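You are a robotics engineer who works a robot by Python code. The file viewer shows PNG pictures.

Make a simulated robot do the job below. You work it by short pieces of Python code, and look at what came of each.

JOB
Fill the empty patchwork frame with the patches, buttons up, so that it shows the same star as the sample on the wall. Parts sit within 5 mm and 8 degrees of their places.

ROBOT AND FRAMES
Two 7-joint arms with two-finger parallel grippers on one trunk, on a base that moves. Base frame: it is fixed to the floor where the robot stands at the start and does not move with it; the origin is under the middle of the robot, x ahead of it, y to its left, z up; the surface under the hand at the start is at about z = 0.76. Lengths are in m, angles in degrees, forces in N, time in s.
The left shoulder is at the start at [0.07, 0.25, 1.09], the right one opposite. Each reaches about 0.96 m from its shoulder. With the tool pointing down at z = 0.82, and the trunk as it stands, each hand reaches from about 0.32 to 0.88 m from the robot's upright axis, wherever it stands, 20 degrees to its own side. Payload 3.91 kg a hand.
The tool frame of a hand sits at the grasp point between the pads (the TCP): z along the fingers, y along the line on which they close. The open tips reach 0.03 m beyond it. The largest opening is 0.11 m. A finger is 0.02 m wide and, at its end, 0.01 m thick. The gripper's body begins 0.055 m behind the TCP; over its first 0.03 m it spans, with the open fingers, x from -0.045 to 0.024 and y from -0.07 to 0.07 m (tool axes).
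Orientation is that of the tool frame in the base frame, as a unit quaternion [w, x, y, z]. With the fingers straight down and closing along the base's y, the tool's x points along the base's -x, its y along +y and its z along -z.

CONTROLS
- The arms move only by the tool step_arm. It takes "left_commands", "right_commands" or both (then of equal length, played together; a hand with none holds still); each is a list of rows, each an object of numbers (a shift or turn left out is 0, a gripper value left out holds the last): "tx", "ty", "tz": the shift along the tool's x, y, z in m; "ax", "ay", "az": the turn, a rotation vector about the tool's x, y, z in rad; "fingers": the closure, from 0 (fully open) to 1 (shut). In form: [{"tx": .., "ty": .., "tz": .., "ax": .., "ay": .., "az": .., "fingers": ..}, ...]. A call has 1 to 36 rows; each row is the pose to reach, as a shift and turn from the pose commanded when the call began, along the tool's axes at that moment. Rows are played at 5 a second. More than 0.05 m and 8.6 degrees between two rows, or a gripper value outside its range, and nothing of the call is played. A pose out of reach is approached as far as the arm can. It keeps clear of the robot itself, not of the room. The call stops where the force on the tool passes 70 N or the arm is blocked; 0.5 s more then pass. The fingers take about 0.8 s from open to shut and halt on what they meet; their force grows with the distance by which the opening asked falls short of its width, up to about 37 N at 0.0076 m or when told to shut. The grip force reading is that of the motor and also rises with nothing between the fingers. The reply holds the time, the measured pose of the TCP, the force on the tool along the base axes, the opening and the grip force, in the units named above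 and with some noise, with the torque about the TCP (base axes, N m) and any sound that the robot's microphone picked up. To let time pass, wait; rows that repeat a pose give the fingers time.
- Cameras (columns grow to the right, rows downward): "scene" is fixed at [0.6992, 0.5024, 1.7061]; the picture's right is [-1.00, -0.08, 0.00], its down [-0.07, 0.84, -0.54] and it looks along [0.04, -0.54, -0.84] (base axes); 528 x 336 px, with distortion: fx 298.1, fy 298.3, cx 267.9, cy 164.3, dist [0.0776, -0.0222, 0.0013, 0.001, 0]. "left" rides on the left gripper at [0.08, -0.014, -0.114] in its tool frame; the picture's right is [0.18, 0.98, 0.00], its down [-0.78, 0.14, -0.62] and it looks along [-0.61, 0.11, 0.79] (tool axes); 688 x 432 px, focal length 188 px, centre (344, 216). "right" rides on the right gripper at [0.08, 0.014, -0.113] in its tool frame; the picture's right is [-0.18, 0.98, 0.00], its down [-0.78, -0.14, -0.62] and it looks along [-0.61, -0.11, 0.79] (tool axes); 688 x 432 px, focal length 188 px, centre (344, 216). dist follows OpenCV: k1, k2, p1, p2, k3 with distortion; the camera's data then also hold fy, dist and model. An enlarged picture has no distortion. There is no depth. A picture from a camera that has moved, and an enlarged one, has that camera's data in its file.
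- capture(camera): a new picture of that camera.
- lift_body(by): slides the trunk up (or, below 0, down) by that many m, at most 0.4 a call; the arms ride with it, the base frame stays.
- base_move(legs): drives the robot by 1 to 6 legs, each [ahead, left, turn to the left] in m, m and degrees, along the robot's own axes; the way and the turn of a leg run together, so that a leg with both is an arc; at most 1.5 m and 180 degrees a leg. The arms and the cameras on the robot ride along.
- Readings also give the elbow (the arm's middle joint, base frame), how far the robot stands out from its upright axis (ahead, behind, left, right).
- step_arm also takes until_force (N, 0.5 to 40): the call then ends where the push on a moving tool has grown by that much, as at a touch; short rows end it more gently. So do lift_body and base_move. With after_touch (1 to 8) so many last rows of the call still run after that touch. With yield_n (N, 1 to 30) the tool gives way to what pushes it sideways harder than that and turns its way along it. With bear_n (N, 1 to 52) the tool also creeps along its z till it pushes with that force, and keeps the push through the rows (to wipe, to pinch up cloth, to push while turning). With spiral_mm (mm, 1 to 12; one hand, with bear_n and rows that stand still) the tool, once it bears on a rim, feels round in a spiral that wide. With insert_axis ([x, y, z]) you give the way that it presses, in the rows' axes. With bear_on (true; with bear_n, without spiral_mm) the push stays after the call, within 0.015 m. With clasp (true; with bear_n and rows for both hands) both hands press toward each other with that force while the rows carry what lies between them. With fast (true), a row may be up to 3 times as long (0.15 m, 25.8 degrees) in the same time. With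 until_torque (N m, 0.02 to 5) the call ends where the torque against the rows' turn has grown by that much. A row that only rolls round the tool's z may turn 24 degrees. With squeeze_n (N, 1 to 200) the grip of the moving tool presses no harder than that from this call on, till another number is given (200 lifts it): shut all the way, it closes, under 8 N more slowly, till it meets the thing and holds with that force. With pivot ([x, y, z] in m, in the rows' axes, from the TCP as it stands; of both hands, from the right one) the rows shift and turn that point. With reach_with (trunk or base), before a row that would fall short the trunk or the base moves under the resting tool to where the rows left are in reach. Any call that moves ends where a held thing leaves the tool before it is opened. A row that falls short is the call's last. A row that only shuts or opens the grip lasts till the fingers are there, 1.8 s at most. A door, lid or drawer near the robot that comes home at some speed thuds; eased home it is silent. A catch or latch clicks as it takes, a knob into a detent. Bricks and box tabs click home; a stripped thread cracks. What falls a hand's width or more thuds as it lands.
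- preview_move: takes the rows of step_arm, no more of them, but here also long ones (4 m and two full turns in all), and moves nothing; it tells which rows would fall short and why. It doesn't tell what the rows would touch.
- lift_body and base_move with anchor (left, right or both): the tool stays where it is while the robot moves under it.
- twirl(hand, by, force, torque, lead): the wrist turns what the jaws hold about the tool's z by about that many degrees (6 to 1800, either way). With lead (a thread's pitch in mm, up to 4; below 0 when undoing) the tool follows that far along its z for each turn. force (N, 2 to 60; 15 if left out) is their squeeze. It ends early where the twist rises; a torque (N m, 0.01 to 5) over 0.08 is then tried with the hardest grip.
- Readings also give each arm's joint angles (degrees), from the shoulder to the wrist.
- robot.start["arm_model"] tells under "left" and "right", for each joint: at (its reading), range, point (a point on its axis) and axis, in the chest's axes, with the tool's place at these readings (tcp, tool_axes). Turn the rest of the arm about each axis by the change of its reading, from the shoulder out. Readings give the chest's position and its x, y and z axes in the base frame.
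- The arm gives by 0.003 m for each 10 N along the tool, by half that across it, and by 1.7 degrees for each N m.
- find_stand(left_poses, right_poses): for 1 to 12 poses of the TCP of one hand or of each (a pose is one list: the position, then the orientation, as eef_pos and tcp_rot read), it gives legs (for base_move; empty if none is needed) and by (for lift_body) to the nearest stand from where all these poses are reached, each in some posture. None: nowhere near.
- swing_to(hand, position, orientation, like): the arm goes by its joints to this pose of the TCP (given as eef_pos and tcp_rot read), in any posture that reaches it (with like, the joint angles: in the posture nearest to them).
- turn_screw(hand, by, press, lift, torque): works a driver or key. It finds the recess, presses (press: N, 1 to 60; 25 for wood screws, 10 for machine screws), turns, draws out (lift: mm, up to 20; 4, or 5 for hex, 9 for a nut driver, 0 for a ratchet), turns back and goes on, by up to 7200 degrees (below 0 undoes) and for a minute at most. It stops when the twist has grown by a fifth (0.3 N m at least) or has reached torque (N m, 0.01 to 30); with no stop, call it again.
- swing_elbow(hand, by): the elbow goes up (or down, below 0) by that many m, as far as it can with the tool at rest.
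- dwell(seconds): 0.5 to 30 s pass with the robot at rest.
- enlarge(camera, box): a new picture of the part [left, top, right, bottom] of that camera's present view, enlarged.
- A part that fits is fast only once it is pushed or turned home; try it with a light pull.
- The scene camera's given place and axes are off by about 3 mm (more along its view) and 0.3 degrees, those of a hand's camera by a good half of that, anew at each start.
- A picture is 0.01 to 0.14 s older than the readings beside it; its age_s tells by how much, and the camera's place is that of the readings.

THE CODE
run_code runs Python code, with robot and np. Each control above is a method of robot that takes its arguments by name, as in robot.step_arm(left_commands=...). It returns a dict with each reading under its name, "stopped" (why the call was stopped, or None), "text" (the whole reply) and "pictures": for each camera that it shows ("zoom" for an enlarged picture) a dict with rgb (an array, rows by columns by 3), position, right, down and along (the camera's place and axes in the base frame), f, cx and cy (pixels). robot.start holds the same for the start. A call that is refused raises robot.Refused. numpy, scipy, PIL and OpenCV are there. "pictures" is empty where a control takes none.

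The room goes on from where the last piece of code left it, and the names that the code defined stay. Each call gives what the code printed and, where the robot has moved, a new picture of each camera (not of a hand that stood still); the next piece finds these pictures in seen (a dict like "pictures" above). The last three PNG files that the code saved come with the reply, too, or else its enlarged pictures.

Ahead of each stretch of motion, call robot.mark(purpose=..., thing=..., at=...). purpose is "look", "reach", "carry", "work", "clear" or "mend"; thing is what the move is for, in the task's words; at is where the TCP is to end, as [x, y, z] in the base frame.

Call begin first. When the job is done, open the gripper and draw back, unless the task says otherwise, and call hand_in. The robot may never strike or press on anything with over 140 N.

Request:
begin()

```text
The code runs in /workdir/runs/start0.
time_s: 0.0
left_eef_pos: [0.5109, 0.2822, 1.036]
left_tcp_rot: [-0.001, 0.0, 1.0, 0.001]
left_wrist_force: [-0.5, -0.6, -0.5]
left_wrist_torque: [-0.02, -0.01, 0.01]
left_grip_width: 0.1098
left_grasp_force: 0.0
left_joint angles: [82.6, 53.2, -58.4, 113.0, 96.1, -115.2, 59.9]
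left_elbow: [0.3207, 0.5616, 1.0678]
right_eef_pos: [0.4493, -0.2231, 1.0208]
right_tcp_rot: [-0.001, 0.0, 1.0, 0.0]
right_wrist_force: [0.1, -0.3, 0.1]
right_wrist_torque: [-0.01, 0.04, 0.01]
right_grip_width: 0.11
right_grasp_force: 0.0
right_joint angles: [79.9, 48.9, -56.2, 124.4, -80.5, 115.2, -104.3]
right_elbow: [0.3407, -0.5395, 1.0536]
trunk travel left (down, up): [-0.525, 0.415]
robot x, y, heading: [-0.0017, 0.0002, 0.2]
stands out: [0.566, 0.29, 0.644, 0.622]
chest position: [0.0038, 0.0007, 1.0899]
chest axes: [[1.0, 0.0, -0.0036], [0.0, 1.0, -0.0002], [0.0036, 0.0002, 1.0]]
at 0 s; pictures: scene, right, left
```

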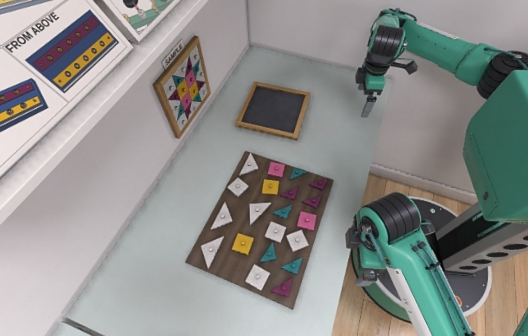

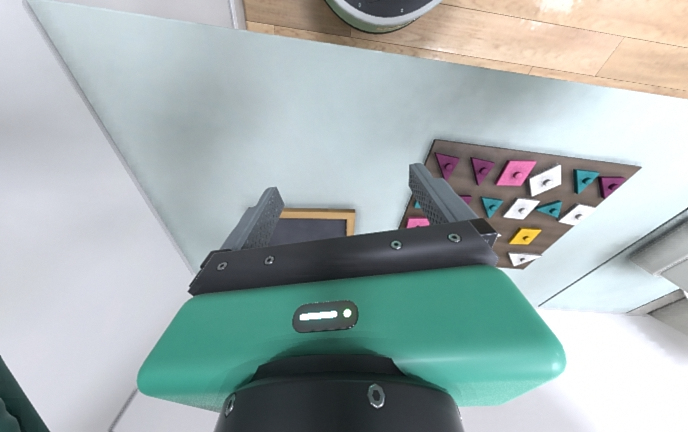

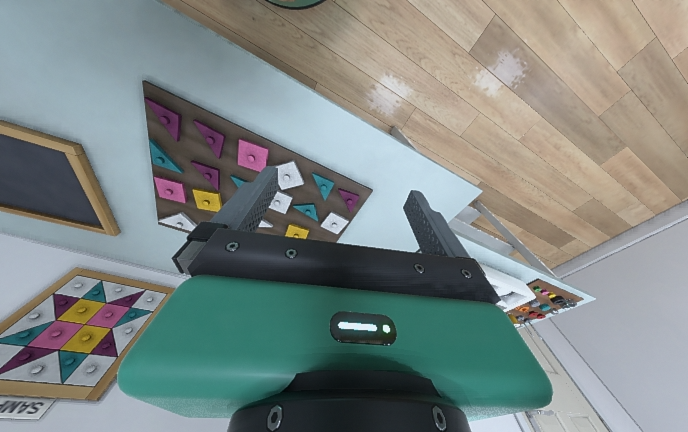

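```python
from PIL import Image
import cv2
print(robot.start.keys())
for k,v in robot.start['pictures'].items():
    print(k,{a:b for a,b in v.items() if a!='rgb'})
def zoom(cam,box,name):
    r=robot.enlarge(camera=cam,box=box)
    p=r['pictures']['zoom']
    Image.fromarray(p['rgb']).save(name+'.png')
    print(name,p['rgb'].shape,{a:b for a,b in p.items() if a!='rgb'})
    return p
zs=zoom('scene',[135,30,235,145],'zs')
zt=zoom('scene',[175,140,345,315],'zt')
zl=zoom('left',[0,255,190,432],'zl')
```

```text
dict_keys(['stopped', 'text', 'time_s', 'left_eef_pos', 'left_tcp_rot', 'left_wrist_force', 'left_wrist_torque', 'left_grip_width', 'left_grasp_force', 'left_joint angles', 'left_elbow', 'right_eef_pos', 'right_tcp_rot', 'right_wrist_force', 'right_wrist_torque', 'right_grip_width', 'right_grasp_force', 'right_joint angles', 'right_elbow', 'trunk travel left (down, up)', 'robot x, y, heading', 'stands out', 'chest position', 'chest axes', 'pictures', 'arm_model'])
scene {'position': array([0.6992, 0.5024, 1.7061]), 'right': array([-0.9969, -0.0788,  0.    ]), 'down': array([-0.0663,  0.8389, -0.5403]), 'along': array([ 0.0426, -0.5386, -0.8415]), 'f': 298.1, 'cx': 267.9, 'cy': 164.3, 'fy': 298.3, 'dist': array([ 0.0776, -0.0222,  0.0013,  0.001 ,  0.    ]), 'model': 'radial', 'age_s': 0.033}
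right {'position': array([ 0.3689, -0.209 ,  1.1353]), 'right': array([ 1.780e-01,  9.841e-01, -9.000e-04]), 'down': array([ 0.7756, -0.1398,  0.6155]), 'along': array([ 0.6055, -0.1102, -0.7881]), 'f': 187.7, 'cx': 344.0, 'cy': 216.0, 'age_s': 0.043}
left {'position': array([0.4309, 0.2667, 1.1498]), 'right': array([-0.1802,  0.9837, -0.0014]), 'down': array([0.7758, 0.143 , 0.6146]), 'along': array([ 0.6047,  0.1096, -0.7888]), 'f': 187.7, 'cx': 344.0, 'cy': 216.0, 'age_s': 0.031}
zs (335, 528, 3) {'position': array([0.6992, 0.5024, 1.7061]), 'right': array([-0.9969, -0.0788,  0.    ]), 'down': array([-0.0663,  0.8389, -0.5403]), 'along': array([ 0.0426, -0.5386, -0.8415]), 'f': 880.7, 'cx': 505.6, 'cy': 391.2, 'age_s': 0.033}
zt (335, 528, 3) {'position': array([0.6992, 0.5024, 1.7061]), 'right': array([-0.9969, -0.0788,  0.    ]), 'down': array([-0.0663,  0.8389, -0.5403]), 'along': array([ 0.0426, -0.5386, -0.8415]), 'f': 580.5, 'cx': 279.1, 'cy': 47.1, 'age_s': 0.033}
zl (432, 688, 3) {'position': array([0.4309, 0.2667, 1.1498]), 'right': array([-0.1802,  0.9837, -0.0014]), 'down': array([0.7758, 0.143 , 0.6146]), 'along': array([ 0.6047,  0.1096, -0.7888]), 'f': 458.2, 'cx': 839.6, 'cy': -95.2, 'age_s': 0.031}
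at 0 s; pictures: zs.png, zt.png, zl.png
```

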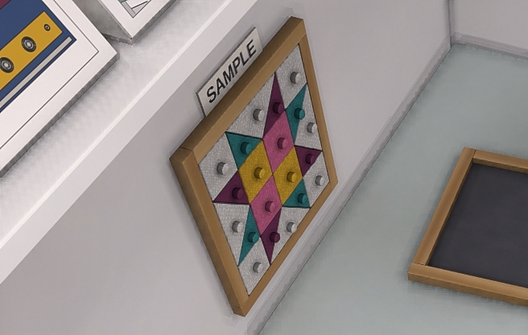

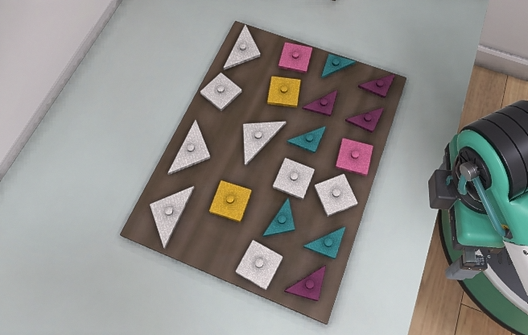

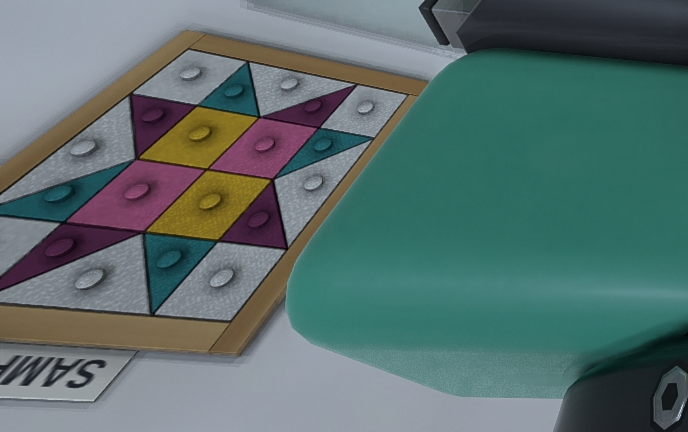

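```python
def Z(cam,box):
    return robot.enlarge(camera=cam,box=box)['pictures']['zoom']
def proj(p,P):
    P=np.asarray(P,float); d=P-p['position']
    x=d@p['right']; y=d@p['down']; z=d@p['along']
    x=x/z;y=y/z
    if 'dist' in p and p['dist'] is not None:
        k1,k2,p1,p2,k3=p['dist']; r2=x*x+y*y
        g=1+k1*r2+k2*r2*r2+k3*r2**3
        x,y=x*g+2*p1*x*y+p2*(r2+2*x*x), y*g+p1*(r2+2*y*y)+2*p2*x*y
    return np.stack([p['cx']+p['f']*x,p['cy']+p.get('fy',p['f'])*y],-1)
def ray(p,u,v):
    x=(u-p['cx'])/p['f']; y=(v-p['cy'])/p.get('fy',p['f'])
    if 'dist' in p and p['dist'] is not None:
        q=cv2.undistortPoints(np.array([[[x,y]]],float),np.eye(3),np.array(p['dist'],float))[0,0]; x,y=q
    d=x*p['right']+y*p['down']+p['along']
    return d/np.linalg.norm(d)
def onz(p,u,v,z):
    d=ray(p,u,v); return p['position']+d*(z-p['position'][2])/d[2]
def rect(ps,o,ex,ey,w,h,res):
    # o: top-left point; ex, ey: picture right and down
    U,V=np.meshgrid(np.arange(w),np.arange(h))
    P=np.asarray(o)+U[...,None]*res*np.asarray(ex)+V[...,None]*res*np.asarray(ey)
    out=np.zeros((h,w,3),np.float32); W=np.zeros((h,w),np.float32)
    for p in ps:
        q=proj(p,P).astype(np.float32)
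        H,Wd=p['rgb'].shape[:2]
        m=np.minimum(np.minimum(q[...,0],Wd-1-q[...,0]),np.minimum(q[...,1],H-1-q[...,1]))
        m=np.where((P-p['position'])@p['along']>0,m,-1)
        m=np.clip(m,0,30)
        im=cv2.remap(p['rgb'],q[...,0],q[...,1],cv2.INTER_CUBIC)
        out+=im*m[...,None]; W+=m
    return (out/np.maximum(W,1e-6)[...,None]).clip(0,255).astype(np.uint8)
sc=robot.start['pictures']['scene']
for uv in [(252,82),(311,93),(297,140),(235,125),(245,150),(334,180),(293,309),(186,262)]:
    print(uv,onz(sc,*uv,0.76))
tiles=[]
for t in range(65,320,42):
    for l in range(175,330,70):
        tiles.append(Z('scene',[l,t,l+88,min(t+56,336)]))
print(len(tiles),tiles[0]['f'])
im=rect(tiles,[0.95,0.40,0.765],[0,-1,0],[-1,0,0],1500,1000,0.0006)
Image.fromarray(im).save('top.png')
```

```text
(252, 82) [ 0.85451142 -0.54147496  0.76      ]
(311, 93) [ 0.58654763 -0.49200954  0.76      ]
(297, 140) [ 0.64085301 -0.22663808  0.76      ]
(235, 125) [ 0.8971447  -0.28388864  0.76      ]
(245, 150) [ 0.84111516 -0.16200034  0.76      ]
(334, 180) [ 0.50245123 -0.05463047  0.76      ]
(293, 309) [0.63792077 0.37691409 0.76      ]
(186, 262) [0.97076621 0.27305526 0.76      ]
21 1797.6
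at 0 s; pictures: top.png
```

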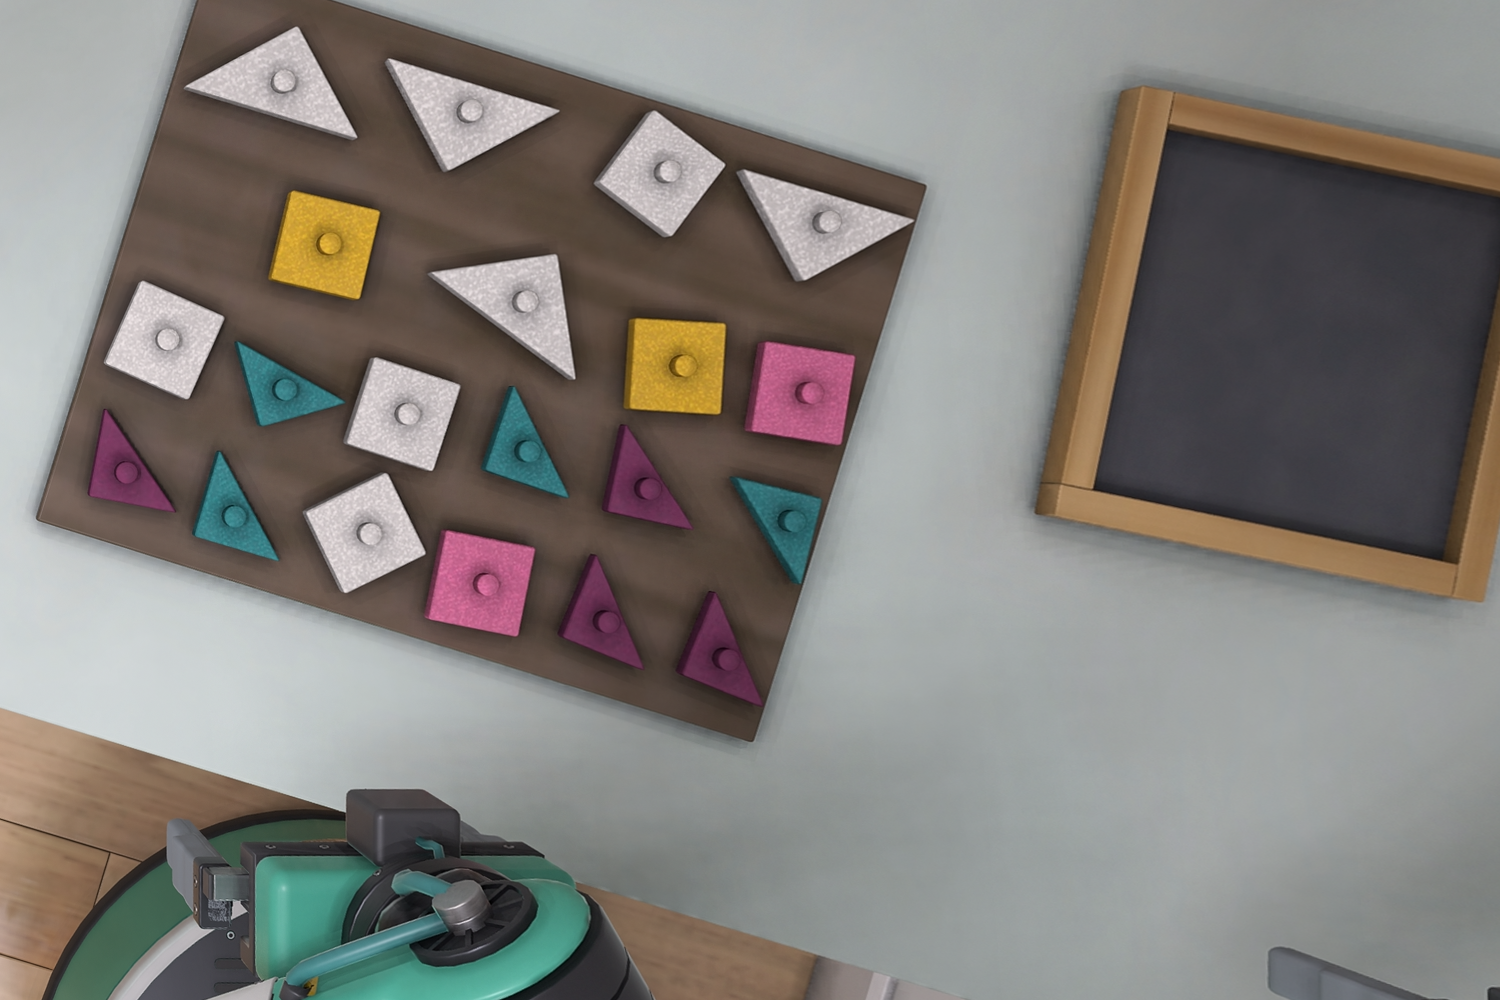

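```python
ftiles=[]
for t in (70,108):
    for l in (222,262):
        ftiles.append(Z('scene',[l,t,l+88,t+56]))
im=rect(ftiles,[0.95,-0.18,0.775],[0,-1,0],[-1,0,0],1000,1000,0.0004)
Image.fromarray(im).save('frame.png')
stiles=[Z('scene',[140,t,228,t+56]) for t in (30,60,90)]
im=rect(tiles+ftiles+stiles+[sc],[1.3,0.8,0.76],[0,-1,0],[-1,0,0],1200,1000,0.0015)
Image.fromarray(im).save('wide.png')
Image.fromarray(np.vstack([s['rgb'] for s in stiles])).save('s3.png')
```

```text
at 0 s; pictures: frame.png, wide.png, s3.png
```

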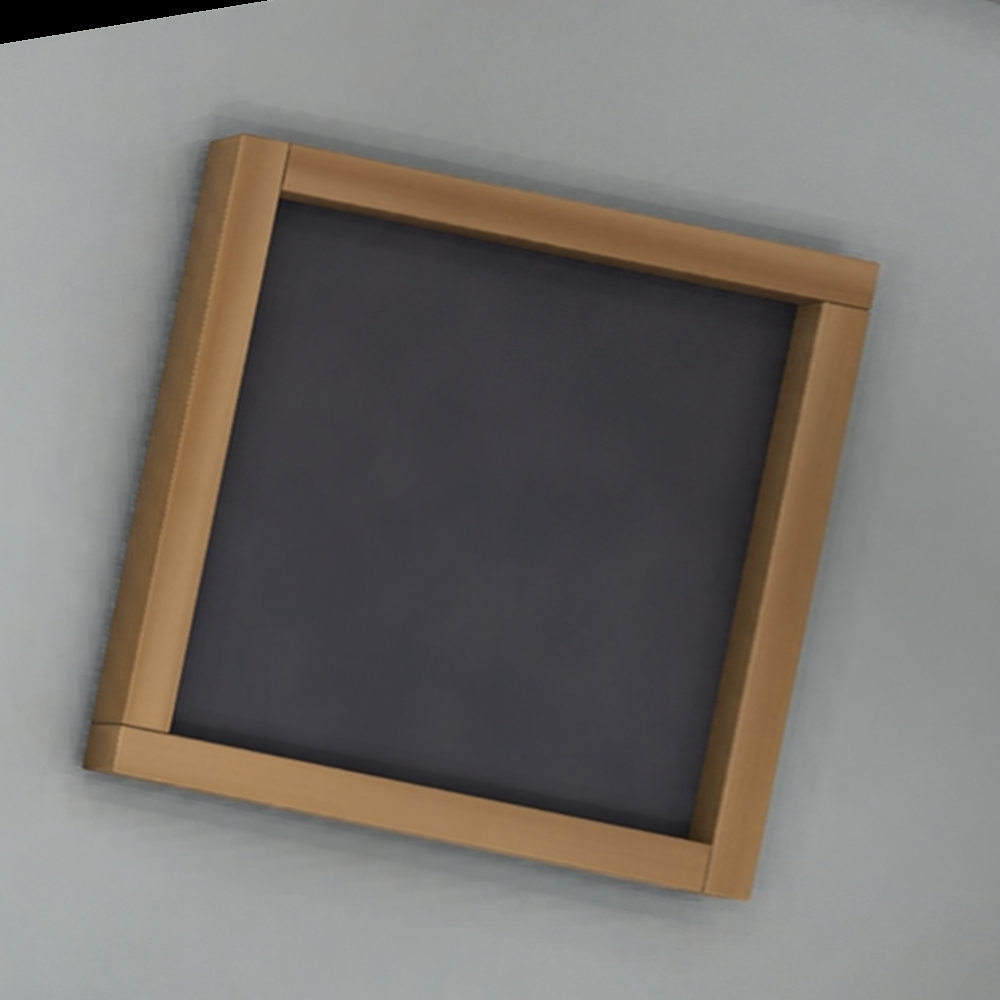

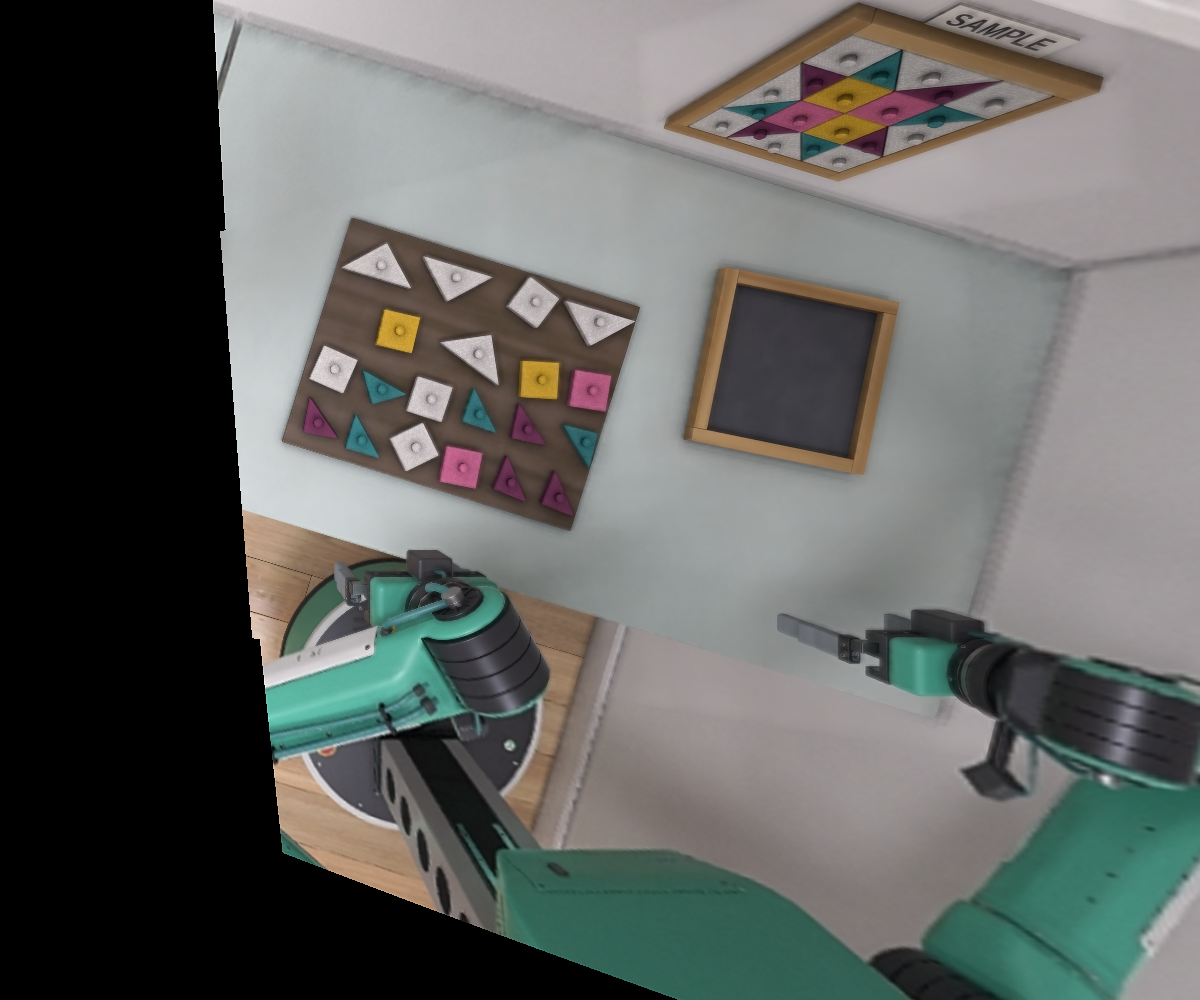

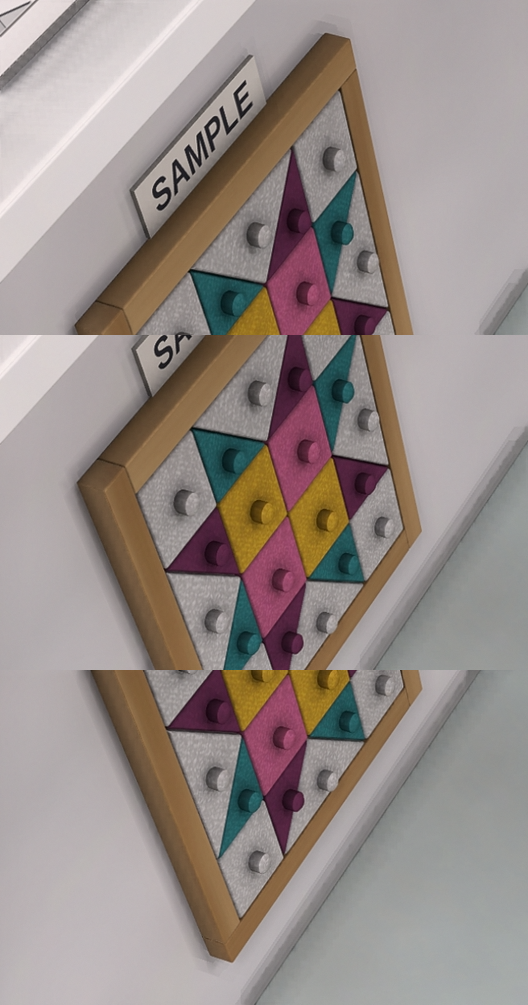

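```python
def tri(obs):
    A=np.zeros((3,3));b=np.zeros(3)
    for p,u,v in obs:
        d=ray(p,u,v);M=np.eye(3)-np.outer(d,d);A+=M;b+=M@p['position']
    X=np.linalg.solve(A,b)
    return X,[float(np.linalg.norm(np.cross(X-p['position'],ray(p,u,v)))) for p,u,v in obs]
# sample centre & corners
print(tri([(stiles[1],289,515-335),(zl,205,170)]))
print(tri([(stiles[1],137,494-335),(zl,229,322)]))
print(tri([(stiles[2],239,917-670),(zl,408,95)]))
print(tri([(stiles[1],402,529-335),(zl,190,49)]))
C,_=tri([(stiles[1],289,515-335),(zl,205,170)])
a=np.radians(-16.5); n=np.array([np.cos(a),np.sin(a),0]); rt=np.array([np.sin(a),-np.cos(a),0])
o=C-0.15*rt+np.array([0,0,0.15])
i1=rect(stiles,o,rt,[0,0,-1],750,750,0.0004)
i2=rect([zl],o,rt,[0,0,-1],750,750,0.0004)
Image.fromarray(np.hstack([i1,i2])).save('samp.png')
```

```text
(array([ 1.04410819, -0.2796709 ,  0.94563238]), [0.0036397217156082266, 0.0036397217156082327])
(array([ 1.07718401, -0.17677118,  1.05388814]), [0.0026668218823103045, 0.002666821882310156])
(array([ 1.07965698, -0.17868768,  0.83388866]), [0.0027917724604084133, 0.002791772460408589])
(array([ 1.01444659, -0.38454112,  0.83542425]), [0.0031990395930501236, 0.003199039593049895])
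at 0 s; pictures: samp.png
```

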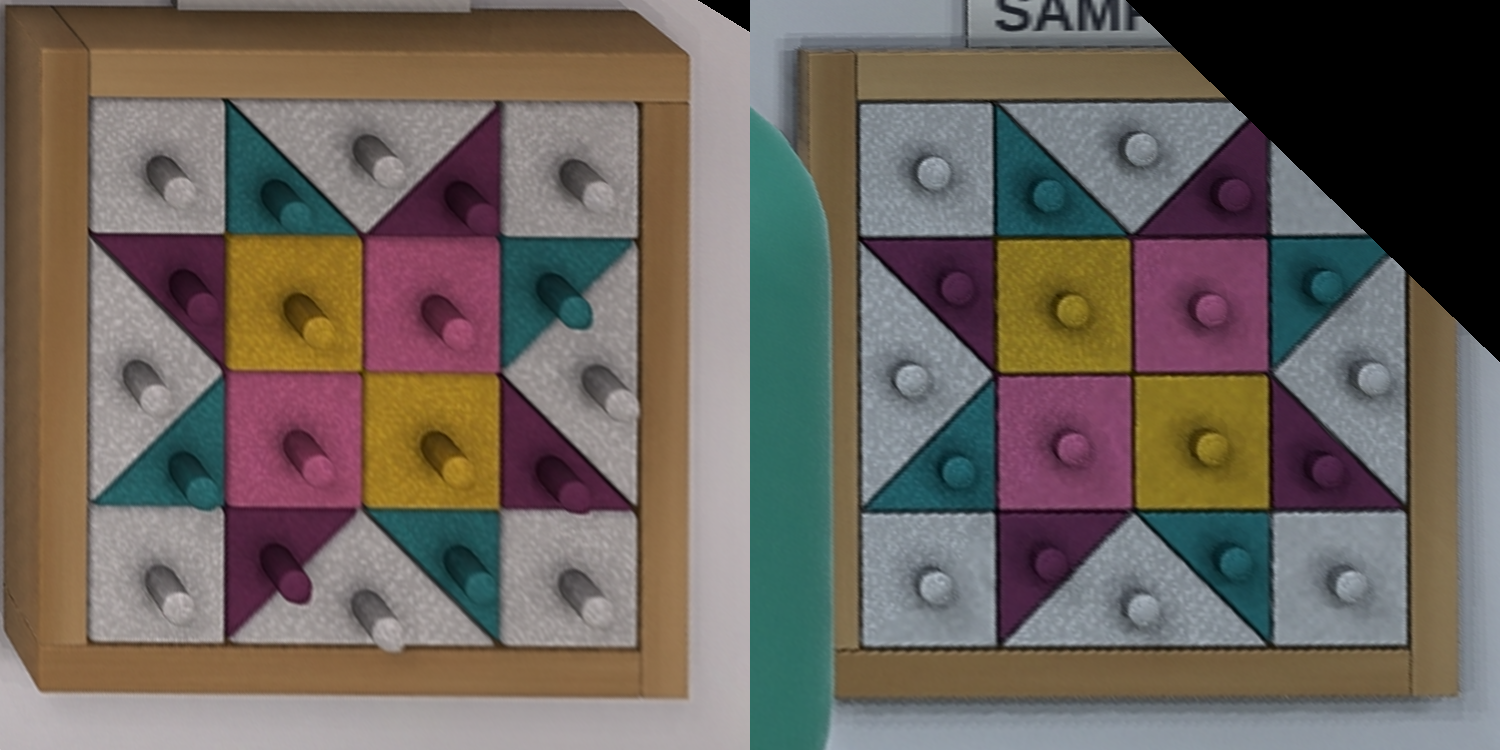

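```python
import pprint
pprint.pprint(robot.start['arm_model'],width=160)
a=np.radians(-16.3); nn=np.array([np.cos(a),np.sin(a),0]); tt=np.array([np.sin(a),-np.cos(a),0])
for nm,uv,z in [('wallfloor',(372,174),0),('wallfloor',(460,200),0),('corner',(250,45),0.76),('tab R front',(394,80),0.76),('edge',(369,172),.76),('edge',(331,335),.76),('back',(62,320),.76)]:
    P=onz(sc,*uv,z);print(nm,P.round(3),'n',(P@nn).round(3),'t',(P@tt).round(3))
z1=zoom('scene',[340,0,528,230],'z1')
z2=zoom('right',[230,120,660,290],'z2')
z3=zoom('left',[130,70,380,250],'z3')
```

```text
{'left': {'at': [82.59, 53.23, -58.45, 113.03, 96.05, -115.2, 59.9],
          'axis': [[0.0, -1.0, -0.0002],
                   [0.1253, -0.0002, 0.9921],
                   [-0.5939, -0.801, 0.0749],
                   [0.3091, -0.3131, -0.898],
                   [-0.4513, 0.7829, -0.4283],
                   [-0.8651, -0.5016, -0.0054],
                   [-0.006, -0.0004, 1.0]],
          'point': [[0.0661, 0.1742, 0.0006],
                    [0.0661, 0.2498, 0.0006],
                    [0.1373, 0.346, -0.0084],
                    [0.3185, 0.56, -0.0207],
                    [0.3887, 0.4781, 0.032],
                    [0.5022, 0.2811, 0.1398],
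                    [0.5025, 0.2811, 0.0848]],
          'range': [[-66.0, 170.0], [-23.0, 147.0], [-147.0, 147.0], [2.0, 144.0], [-164.0, 164.0], [-115.0, 115.0], [-172.0, 172.0]],
          'slides': [False, False, False, False, False, False, False],
          'tcp': [0.5034, 0.2812, -0.0502],
          'tool_axes': [[-1.0, -0.0002, -0.006], [-0.0002, 1.0, 0.0004], [0.006, 0.0004, -1.0]]},
 'right': {'at': [79.91, 48.9, -56.24, 124.43, -80.48, 115.18, -104.35],
           'axis': [[0.0, -1.0, -0.0002],
                    [-0.1716, 0.0002, -0.9852],
                    [0.6476, -0.7536, -0.113],
                    [-0.2699, -0.3655, 0.8908],
                    [0.2217, 0.8767, 0.4269],
                    [-0.9688, 0.2479, -0.0061],
                    [0.0063, 0.0, -1.0]],
           'point': [[0.0661, -0.1746, 0.0005],
                     [0.0661, -0.2502, 0.0005],
                     [0.1438, -0.3406, -0.013],
                     [0.3394, -0.5407, -0.0358],
                     [0.3844, -0.4431, 0.0178],
                     [0.4401, -0.2225, 0.1252],
                     [0.4405, -0.2225, 0.0702]],
           'range': [[-66.0, 170.0], [-23.0, 147.0], [-147.0, 147.0], [2.0, 144.0], [-164.0, 164.0], [-115.0, 115.0], [-172.0, 172.0]],
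           'slides': [False, False, False, False, False, False, False],
           'tcp': [0.4413, -0.2225, -0.0648],
           'tool_axes': [[-1.0, 0.0001, -0.0063], [0.0001, 1.0, 0.0], [0.0063, 0.0, -1.0]]}}
wallfloor [ 0.095 -0.568  0.   ] n 0.251 t 0.519
wallfloor [-0.412 -0.424  0.   ] n -0.276 t 0.522
corner [ 0.893 -0.803  0.76 ] n 1.082 t 0.52
tab R front [ 0.216 -0.598  0.76 ] n 0.375 t 0.514
edge [ 0.374 -0.099  0.76 ] n 0.387 t -0.01
edge [0.534 0.43  0.76 ] n 0.392 t -0.562
back [1.27  0.445 0.76 ] n 1.094 t -0.784
z1 (335, 528, 3) {'position': array([0.6992, 0.5024, 1.7061]), 'right': array([-0.9969, -0.0788,  0.    ]), 'down': array([-0.0663,  0.8389, -0.5403]), 'along': array([ 0.0426, -0.5386, -0.8415]), 'f': 442.4, 'cx': 131.6, 'cy': 238.1, 'age_s': 0.033}
z2 (432, 688, 3) {'position': array([ 0.3689, -0.209 ,  1.1353]), 'right': array([ 1.780e-01,  9.841e-01, -9.000e-04]), 'down': array([ 0.7756, -0.1398,  0.6155]), 'along': array([ 0.6055, -0.1102, -0.7881]), 'f': 300.4, 'cx': 182.4, 'cy': 233.6, 'age_s': 0.043}
z3 (432, 688, 3) {'position': array([0.4309, 0.2667, 1.1498]), 'right': array([-0.1802,  0.9837, -0.0014]), 'down': array([0.7758, 0.143 , 0.6146]), 'along': array([ 0.6047,  0.1096, -0.7888]), 'f': 450.5, 'cx': 557.6, 'cy': 350.4, 'age_s': 0.031}
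at 0 s; pictures: z1.png, z2.png, z3.png
```

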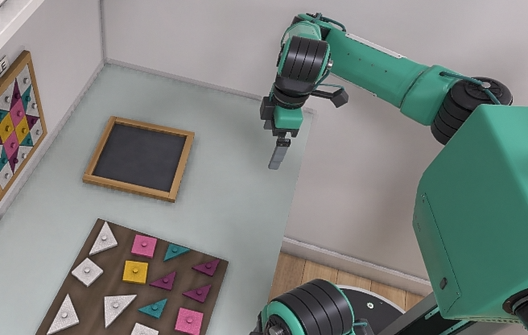

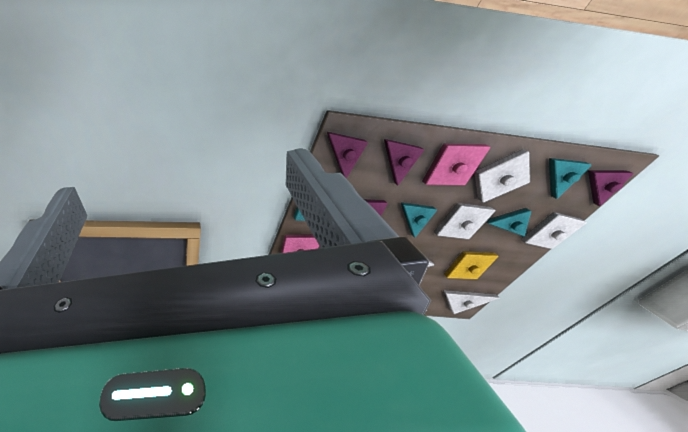

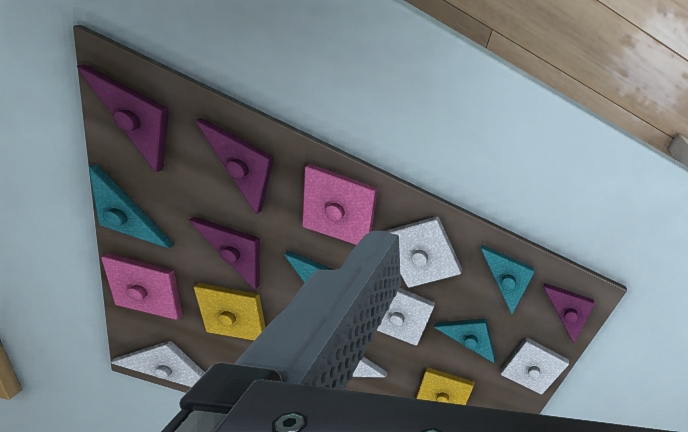

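```python
ltiles=[Z('left',[l,t,l+115,t+72]) for t in (72,125,178) for l in (135,215,290)]
lft=[Z('left',[l,t,l+115,t+72]) for t in (112,170) for l in (0,30)]
rtiles=[Z('right',[l,t,l+115,t+72]) for t in (130,185) for l in (400,470,540)]+[Z('right',[260,185,375,257])]
o=[0.95,0.40,0.775]
A=rect(tiles,o,[0,-1,0],[-1,0,0],1000,780,0.0006)
B=rect(ltiles,o,[0,-1,0],[-1,0,0],1000,780,0.0006)
Cc=rect(rtiles,o,[0,-1,0],[-1,0,0],1000,780,0.0006)
Image.fromarray(A).save('A.png');Image.fromarray(B).save('B.png');Image.fromarray(Cc).save('C.png')
print(onz(robot.start['pictures']['left'],395,130,0)@np.array([nn,tt]).T)
```

```text
[ 0.45130794 -0.75818243]
at 0 s; pictures: A.png, B.png, C.png
```

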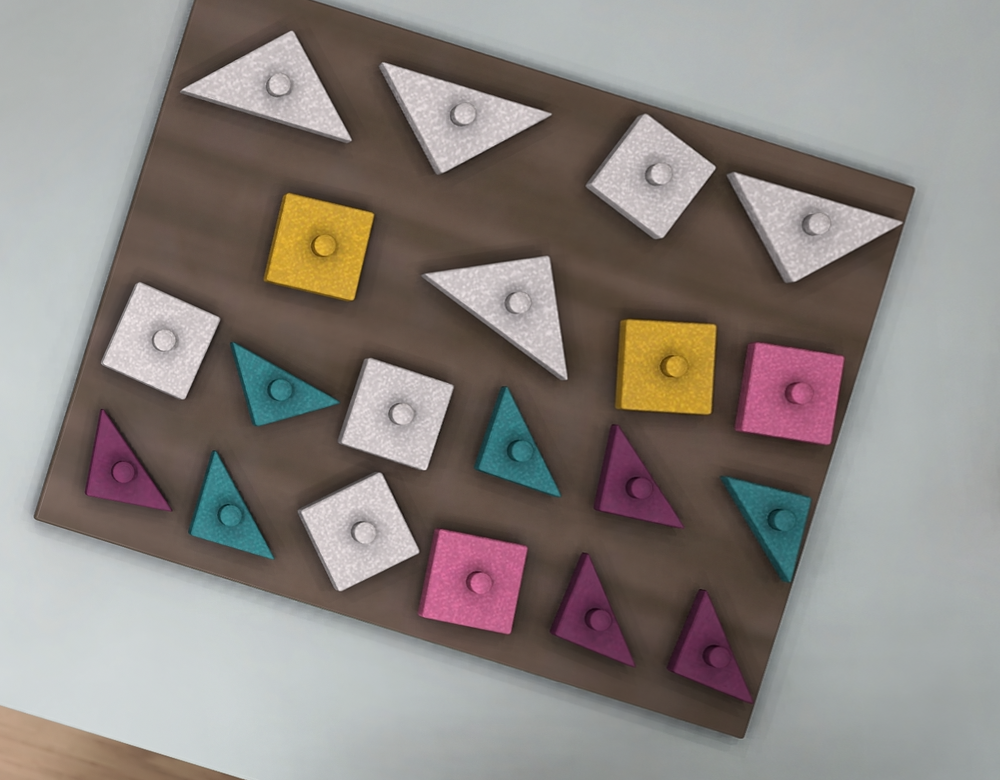

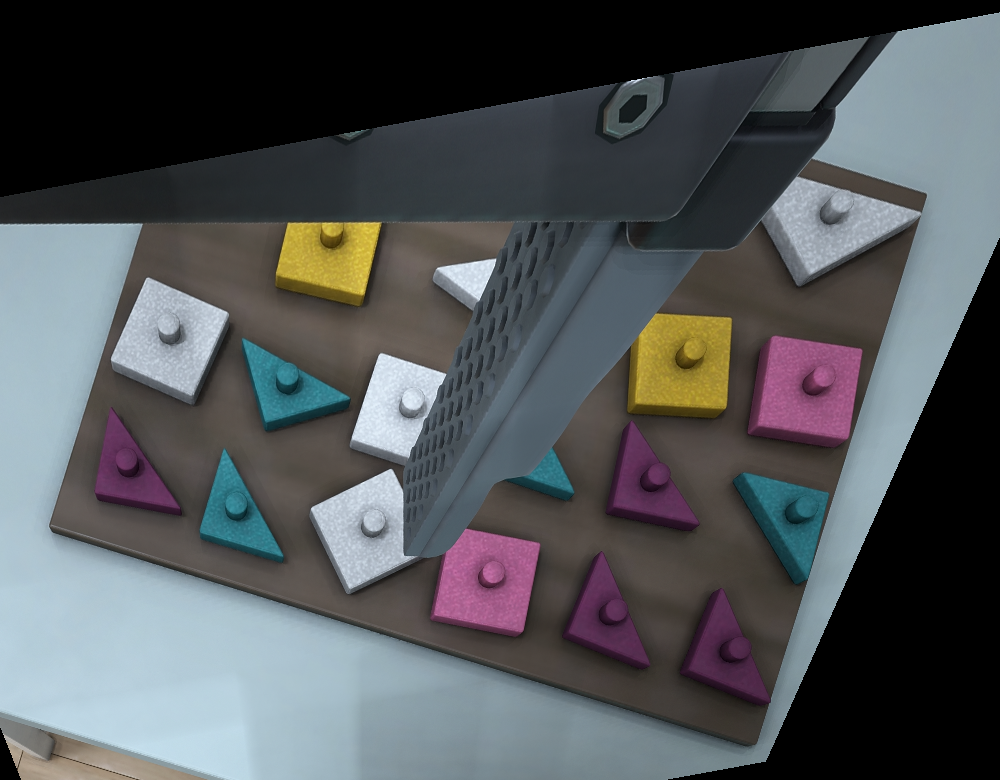

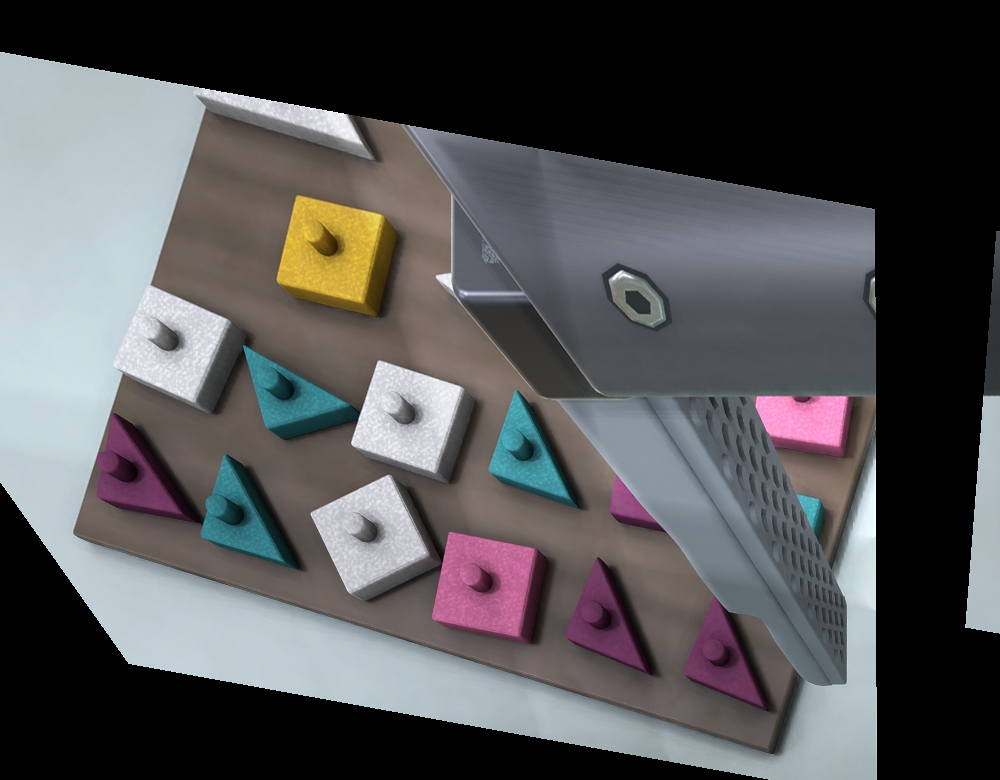

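```python
from scipy.spatial.transform import Rotation as Rot
from scipy.optimize import least_squares
def q2R(q): return Rot.from_quat([q[1],q[2],q[3],q[0]]).as_matrix()
def R2q(R):
    q=Rot.from_matrix(R).as_quat(); return [q[3],q[0],q[1],q[2]]
def Rz(d):
    c,s=np.cos(np.radians(d)),np.sin(np.radians(d)); return np.array([[c,-s,0],[s,c,0],[0,0,1.]])
R0=np.diag([-1.,1,-1])
def Rdown(yaw): return Rz(yaw)@R0
AM=robot.start['arm_model']
def fk(side,q):
    m=AM[side]; R=np.eye(3); t=np.zeros(3); pts=[]
    for i in range(7):
        ax=np.array(m['axis'][i]); ax/=np.linalg.norm(ax); p=np.array(m['point'][i])
        pts.append(R@p+t)
        Ri=Rot.from_rotvec(ax*np.radians(q[i]-m['at'][i])).as_matrix()
        t=R@(p-Ri@p)+t; R=R@Ri
    return R@np.array(m['tcp'])+t, R@np.array(m['tool_axes']).T, pts
def ik(side,P,R,q0,base,zc=1.09):
    Rb=Rz(base[2]); c=np.array([base[0],base[1],zc])
    Pl=Rb.T@(np.array(P)-c); Rl=Rb.T@R
    rg=np.array(AM[side]['range'])
    def f(q):
        p,r,_=fk(side,q)
        return np.r_[(p-Pl)*1000,Rot.from_matrix(r@Rl.T).as_rotvec()*300,(q-q0)*0.01]
    s=least_squares(f,np.clip(q0,rg[:,0]+1,rg[:,1]-1),bounds=(rg[:,0],rg[:,1]))
    _,_,pts=fk(side,s.x)
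    return s.x,np.linalg.norm(s.fun[:6]),Rb@pts[3]+c
key={'farL':(0.90,0.23),'farR':(0.815,-0.095),'nearL':(0.667,0.325),'nearR':(0.555,-0.035),'F farR':(0.81,-0.475),'F farL':(0.843,-0.315),'F nearL':(0.68,-0.28),'F nearR':(0.647,-0.44)}
q0=np.array(AM['right']['at'])
for base in [(0.2,0.2,0),(0.22,0.22,-5),(0.2,0.15,0),(0.22,0.27,-10)]:
    print(base,'n,t',np.array([*base[:2],0])@nn,np.array([*base[:2],0])@tt)
    for k,v in key.items():
        q,e,el=ik('right',[*v,0.81],Rdown(-11),q0,base)
        print('  ',k,q.round(0),round(e,1),el.round(2),'t',round(el@tt,2))
```

```text
(0.2, 0.2, 0) n,t 0.13582771661087983 -0.24809440017919496
   farL [  76.    3.  -78.   56. -107.   91. -117.] 0.0 [ 0.66 -0.05  1.  ] t -0.14
   farR [  66.   47.  -70.   93. -106.   93. -126.] 0.0 [ 0.53 -0.33  0.98] t 0.17
   nearL [  68.    1.  -81.   94. -111.  100.  -80.] 0.0 [ 0.64 -0.04  0.95] t -0.14
   nearR [  55.   60.  -70.  140. -110.   95.  -93.] 0.0 [ 0.45 -0.39  0.97] t 0.25
   F farR [  81.   66.  -91.   61.  -90.   80. -172.] 16.2 [ 0.44 -0.41  1.06] t 0.27
   F farL [  67.   58.  -68.   73. -102.   89. -156.] 0.0 [ 0.48 -0.38  1.01] t 0.23
   F nearL [  59.   79.  -70.  109.  -98.   83. -140.] 0.0 [ 0.35 -0.44  1.05] t 0.32
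   F nearR [  61.   90.  -75.   95.  -91.   77. -164.] 0.0 [ 0.29 -0.45  1.09] t 0.35
(0.22, 0.22, -5) n,t 0.1494104882719678 -0.27290384019711444
   farL [  76.   -0.  -79.   57. -108.   91. -118.] 0.0 [ 0.65 -0.05  1.  ] t -0.14
   farR [  67.   44.  -71.   93. -106.   94. -128.] 0.0 [ 0.52 -0.32  0.98] t 0.16
   nearL [  68.   -1.  -82.   95. -112.  100.  -81.] 0.0 [ 0.64 -0.04  0.94] t -0.14
   nearR [  55.   58.  -71.  140. -110.   96.  -97.] 0.0 [ 0.42 -0.38  0.97] t 0.25
   F farR [  83.   61.  -94.   60.  -90.   79. -172.] 25.2 [ 0.44 -0.39  1.07] t 0.25
   F farL [  69.   53.  -69.   71. -103.   90. -158.] 0.0 [ 0.48 -0.36  1.01] t 0.22
   F nearL [  60.   75.  -68.  107. -100.   85. -143.] 0.0 [ 0.34 -0.42  1.04] t 0.31
   F nearR [  60.   84.  -71.   92.  -93.   80. -167.] 0.0 [ 0.28 -0.43  1.07] t 0.34
(0.2, 0.15, 0) n,t 0.14986105205691924 -0.2001041355804356
   farL [  77.   -5.  -79.   48. -107.   90. -118.] 0.0 [ 0.65 -0.05  1.01] t -0.14
   farR [  67.   42.  -71.   94. -106.   94. -121.] 0.0 [ 0.55 -0.36  0.98] t 0.19
   nearL [  69.   -6.  -82.   86. -111.   98.  -81.] 0.0 [ 0.64 -0.04  0.95] t -0.14
   nearR [  55.   50.  -71.  139. -111.  100.  -86.] 0.0 [ 0.49 -0.4   0.94] t 0.24
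   F farR [  66.   65.  -67.   66. -100.   87. -169.] 0.0 [ 0.44 -0.45  1.02] t 0.31
   F farL [  67.   56.  -68.   78. -103.   90. -149.] 0.0 [ 0.49 -0.42  1.  ] t 0.27
   F nearL [  59.   75.  -69.  113. -100.   85. -133.] 0.0 [ 0.37 -0.48  1.04] t 0.36
   F nearR [  61.   89.  -74.  102.  -93.   77. -156.] 0.0 [ 0.29 -0.5   1.08] t 0.4
(0.22, 0.27, -10) n,t 0.1353771528259284 -0.3208941047958738
   farL [  76.   -2.  -80.   56. -107.   91. -123.] 0.0 [ 0.63 -0.02  1.  ] t -0.15
   farR [  69.   40.  -72.   86. -106.   93. -136.] 0.0 [ 0.49 -0.28  0.98] t 0.13
   nearL [  68.    1.  -82.   98. -111.  100.  -85.] 0.0 [ 0.61 -0.04  0.94] t -0.14
   nearR [  56.   60.  -70.  136. -108.   94. -107.] 0.0 [ 0.36 -0.35  0.98] t 0.24
   F farR [  86.   54.  -98.   54.  -90.   76. -172.] 57.9 [ 0.43 -0.34  1.07] t 0.21
   F farL [  73.   45.  -71.   59. -104.   89. -168.] 0.0 [ 0.47 -0.3   1.01] t 0.16
   F nearL [  61.   69.  -67.   98. -100.   87. -151.] 0.0 [ 0.32 -0.37  1.02] t 0.27
   F nearR [  86.   76.  -99.   82.  -90.   77. -172.] 8.7 [ 0.29 -0.39  1.08] t 0.29
at 0 s; pictures: none, as the robot has not moved
```

```python
import time
from scipy.ndimage import gaussian_filter1d, map_coordinates
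class View:
    # one camera pose, tiles in normalised image coordinates
    def __init__(s,tl,reads=None):
        s.tiles=tl
        s.pos0=np.mean([t['position'] for t in tl],0)
        M=np.mean([np.array([t['right'],t['down'],t['along']]).T for t in tl],0)
        U,_,Vt=np.linalg.svd(M); s.R0=U@Vt
        s.pos=s.pos0.copy(); s.R=s.R0.copy()
    def norm(s,P):
        d=(np.asarray(P)-s.pos)@s.R
        return d[...,:2]/d[...,2:3]
    def sample(s,P):
        n=s.norm(P); sh=n.shape[:-1]; n=n.reshape(-1,2)
        out=np.zeros((len(n),3));W=np.zeros(len(n))
        for t in s.tiles:
            H,Wd=t['rgb'].shape[:2]
            u=t['cx']+t['f']*n[:,0]-0.5; v=t['cy']+t['f']*n[:,1]-0.5
            m=np.clip(np.minimum(np.minimum(u,Wd-1-u),np.minimum(v,H-1-v)),0,25)*(t['f']/1000)**2
            k=m>0
            if not k.any(): continue
            for c in range(3): out[k,c]+=m[k]*map_coordinates(t['rgb'][...,c],[v[k],u[k]],order=1,output=float)
            W+=m
        out=np.where(W[:,None]>0,out/np.maximum(W,1e-9)[:,None],np.nan)
        return out.reshape(*sh,3)
    def ortho(s,c,half,res,z,yaw=0):
        hw,hh=(half,half) if np.isscalar(half) else half
        w=int(2*hw/res);h=int(2*hh/res)
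        R=Rz(yaw); ex=-R[:,1]; ey=-R[:,0]
        U,V=np.meshgrid((np.arange(w)-w/2)*res,(np.arange(h)-h/2)*res)
        C=np.array([c[0],c[1],z])
        im=np.nan_to_num(s.sample(C+U[...,None]*ex+V[...,None]*ey)).clip(0,255).astype(np.uint8)
        def topx(P):
            P=np.asarray(P,float); d=P-s.pos; Q=s.pos+d*((z-s.pos[2])/d[...,2:3])-C
            return np.stack([Q@ex/res+w/2,Q@ey/res+h/2],-1)
        return np.ascontiguousarray(im),topx
def draw(im,topx,P,col=(0,255,0),closed=True):
    cv2.polylines(im,[np.round(topx(P)*16).astype(np.int32)],closed,col,1,cv2.LINE_AA,4)
PITCH=0.055
NOM={'S':np.array([[-.5,-.5],[.5,-.5],[.5,.5],[-.5,.5]]),
     'T':np.array([[0,0],[1,0],[0,1]])-1/3,            # right angle points to 225 deg
     'B':np.array([[0,0],[2**.5,0],[0,2**.5]])-2**.5/3}
def shape(k,e):
    V=NOM[k]*PITCH; n=len(V); out=[]
    for i in range(n):
        a=V[i]-V[i-1]; b=V[(i+1)%n]-V[i]
        na=np.array([a[1],-a[0]])/np.linalg.norm(a); nb=np.array([b[1],-b[0]])/np.linalg.norm(b)
        out.append(np.linalg.solve([na,nb],[na@V[i]-e,nb@V[i]-e]))
    return np.array(out)
def poly(k,x,y,th,z,e):
    V=shape(k,e); return np.c_[V,np.zeros(len(V))]@Rz(th).T+[x,y,z]
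def find_edge(v,A,B,win,trim=0.004,chunk=0.004,thr=6,sig=0.00025):
    # returns measured 3D points (in the plane of the edge), colours inside/outside; outward normal is right of A->B
    L=np.linalg.norm(B-A); u=(B-A)/L; nr=np.array([u[1],-u[0],0]); nr/=np.linalg.norm(nr)
    nc=max(1,int((L-2*trim)/chunk)); ss=np.linspace(trim,L-trim,nc*8).reshape(nc,8)
    st=0.0001; m=int((win+0.0012)/st); dd=np.arange(-m,m+1)*st
    im=v.sample(A+ss[...,None,None]*u+dd[:,None]*nr).mean(1)
    res=[]
    for i in range(nc):
        if np.isnan(im[i]).any(): continue
        g=np.linalg.norm(gaussian_filter1d(im[i],sig/st,axis=0,order=1),axis=1)*10
        g2=np.where(np.abs(dd)<=win,g,0); j=g2.argmax()
        if g[j]<thr or g[j]<g[j-1] or g[j]<g[j+1]: continue
        o=0.5*(g[j-1]-g[j+1])/(g[j-1]-2*g[j]+g[j+1]-1e-9)
        res.append((A+ss[i].mean()*u+(dd[j]+o*st)*nr,g[j],im[i,max(j-10,0)],im[i,min(j+10,2*m)]))
    return res
def line_res(pos,R,n,A,B):
    # signed distance (m, + outward) of the rays n hitting the edge's level from the line AB
    d=np.c_[n,np.ones(len(n))]@R.T; Q=pos+d*((A[...,2]-pos[2])/d[:,2])[:,None]
    u=(B-A)/np.linalg.norm(B-A,axis=-1,keepdims=True)
    return (Q[:,0]-A[...,0])*u[...,1]-(Q[:,1]-A[...,1])*u[...,0]
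TH=0.010
def patch_obs(v,k,p,z,e,win,th=None):
    th=TH if th is None else th
    V=poly(k,*p,z,e); obs=[]
    for i in range(len(V)):
        A,B=V[i].copy(),V[(i+1)%len(V)].copy(); u=(B-A)/np.linalg.norm(B-A); nr=np.array([u[1],-u[0],0])
        lo=(v.pos-A)@nr>0
        if lo: A[2]-=th;B[2]-=th
        for P,g,ci,co in find_edge(v,A,B,win): obs.append((i,int(lo),*v.norm(P),g))
    return np.array(obs)
def patch_res(v,k,p,z,e,obs,th=None,pos=None,R=None):
    th=TH if th is None else th
    V=poly(k,*p,z,e); i=obs[:,0].astype(int); A=V[i].copy();B=V[(i+1)%len(V)].copy()
    A[:,2]-=obs[:,1]*th;B[:,2]-=obs[:,1]*th
    return line_res(v.pos if pos is None else pos,v.R if R is None else R,obs[:,2:4],A,B)*1000
def fit_patch(v,k,p,z,e,wins=(0.003,0.0015,0.0008),fit_e=False):
    p=np.array(p,float)
    for w in wins:
        obs=patch_obs(v,k,p,z,e,w)
        f=lambda d:patch_res(v,k,p+d[:3]*[.001,.001,1],z,e+(d[3]*.001 if fit_e else 0),obs)
        s=least_squares(f,np.zeros(4),loss='cauchy',f_scale=max(0.15,w*150))
        p=p+s.x[:3]*[.001,.001,1]; e=e+(s.x[3]*.001 if fit_e else 0)
    return p,e,float(np.median(np.abs(s.fun))),len(obs)
vs=View(tiles)
def px(u,v): return np.array([0.95-v*0.0006,0.40-u*0.0006])
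raw={'W1':('B',[(292,32),(181,91),(350,141)]),'W2':('B',[(443,172),(551,114),(384,64)]),'W3':('B',[(794,281),(901,222),(735,173)]),'W4':('B',[(550,257),(425,275),(566,379)]),
'C1':('S',[(137,283),(103,364),(186,398),(220,316)]),'C2':('S',[(369,358),(343,444),(427,469),(454,384)]),'C3':('S',[(302,510),(341,590),(419,552),(381,473)]),'C4':('S',[(646,114),(592,185),(662,238),(716,167)]),
'Y1':('S',[(288,194),(269,282),(355,300),(375,213)]),'Y2':('S',[(627,320),(622,409),(711,414),(716,324)]),
'K1':('S',[(439,529),(423,617),(511,633),(526,545)]),'K2':('S',[(755,343),(743,431),(831,444),(843,356)]),
'P1':('T',[(88,494),(171,510),(104,410)]),'P2':('T',[(557,632),(634,665),(588,554)]),'P3':('T',[(675,670),(752,702),(706,590)]),'P4':('T',[(600,512),(683,526),(616,425)]),
'T1':('T',[(257,424),(337,401),(234,342)]),'T2':('T',[(192,534),(273,558),(217,452)]),'T3':('T',[(480,470),(559,495),(506,387)]),'T4':('T',[(810,496),(727,476),(791,580)])}
PS={}
im,tp=vs.ortho([0.735,0.11],(0.29,0.23),0.0004,0.775)
for nme,(k,pts) in raw.items():
    V=np.array([px(*q) for q in pts]); c=V.mean(0); d=V[0]-c
    th=np.degrees(np.arctan2(d[1],d[0]))-225; th=(th+180)%360-180
    p,e,r,n=fit_patch(vs,k,[*c,th],0.775,0.0006,fit_e=True)
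    PS[nme]=dict(k=k,ps=p); print(nme,p.round(4),round(e*1000,2),round(r,2),n)
    draw(im,tp,poly(k,*p,0.775,e))
Image.fromarray(im).save('fit.png')
```

```text
W1 [  0.8992   0.2349 118.2607] 1.6 0.01 55
W2 [  0.8802   0.1242 -61.9513] 0.83 0.02 56
W3 [  0.8148  -0.0866 -61.3995] 0.98 0.03 56
W4 [7.69300e-01 9.13000e-02 9.83727e+01] 1.81 0.03 53
C1 [  0.7457   0.3027 155.9789] 1.11 0.1 44
C2 [7.0180e-01 1.6140e-01 1.6183e+02] 0.91 0.05 44
C3 [   0.6309    0.183  -154.1413] 1.75 0.05 40
C4 [8.447000e-01 7.800000e-03 1.426896e+02] 0.98 0.09 44
Y1 [  0.8025   0.2074 166.7656] 1.3 0.02 33
Y2 [ 7.305000e-01 -1.400000e-03  1.765892e+02] 1.18 0.05 42
K1 [6.01000e-01 1.15600e-01 1.68722e+02] 0.53 0.03 33
K2 [ 7.140000e-01 -7.590000e-02  1.708961e+02] 1.24 0.09 44
P1 [   0.6664    0.3271 -100.5921] 1.28 0.04 35
P2 [ 5.787000e-01  4.420000e-02 -1.122248e+02] 1.2 0.05 35
P3 [ 5.56600e-01 -2.66000e-02 -1.12356e+02] 1.26 0.05 35
P4 [ 6.573000e-01  1.970000e-02 -1.021099e+02] 1.28 0.04 35
T1 [  0.7156   0.2324 -74.1729] 1.47 0.02 35
T2 [   0.6399    0.2628 -106.3918] 1.36 0.03 35
T3 [ 6.797000e-01  9.060000e-02 -1.085816e+02] 1.27 0.03 35
T4 [ 6.37200e-01 -6.73000e-02  7.58633e+01] 0.4 0.09 34
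at 0 s; pictures: fit.png
```

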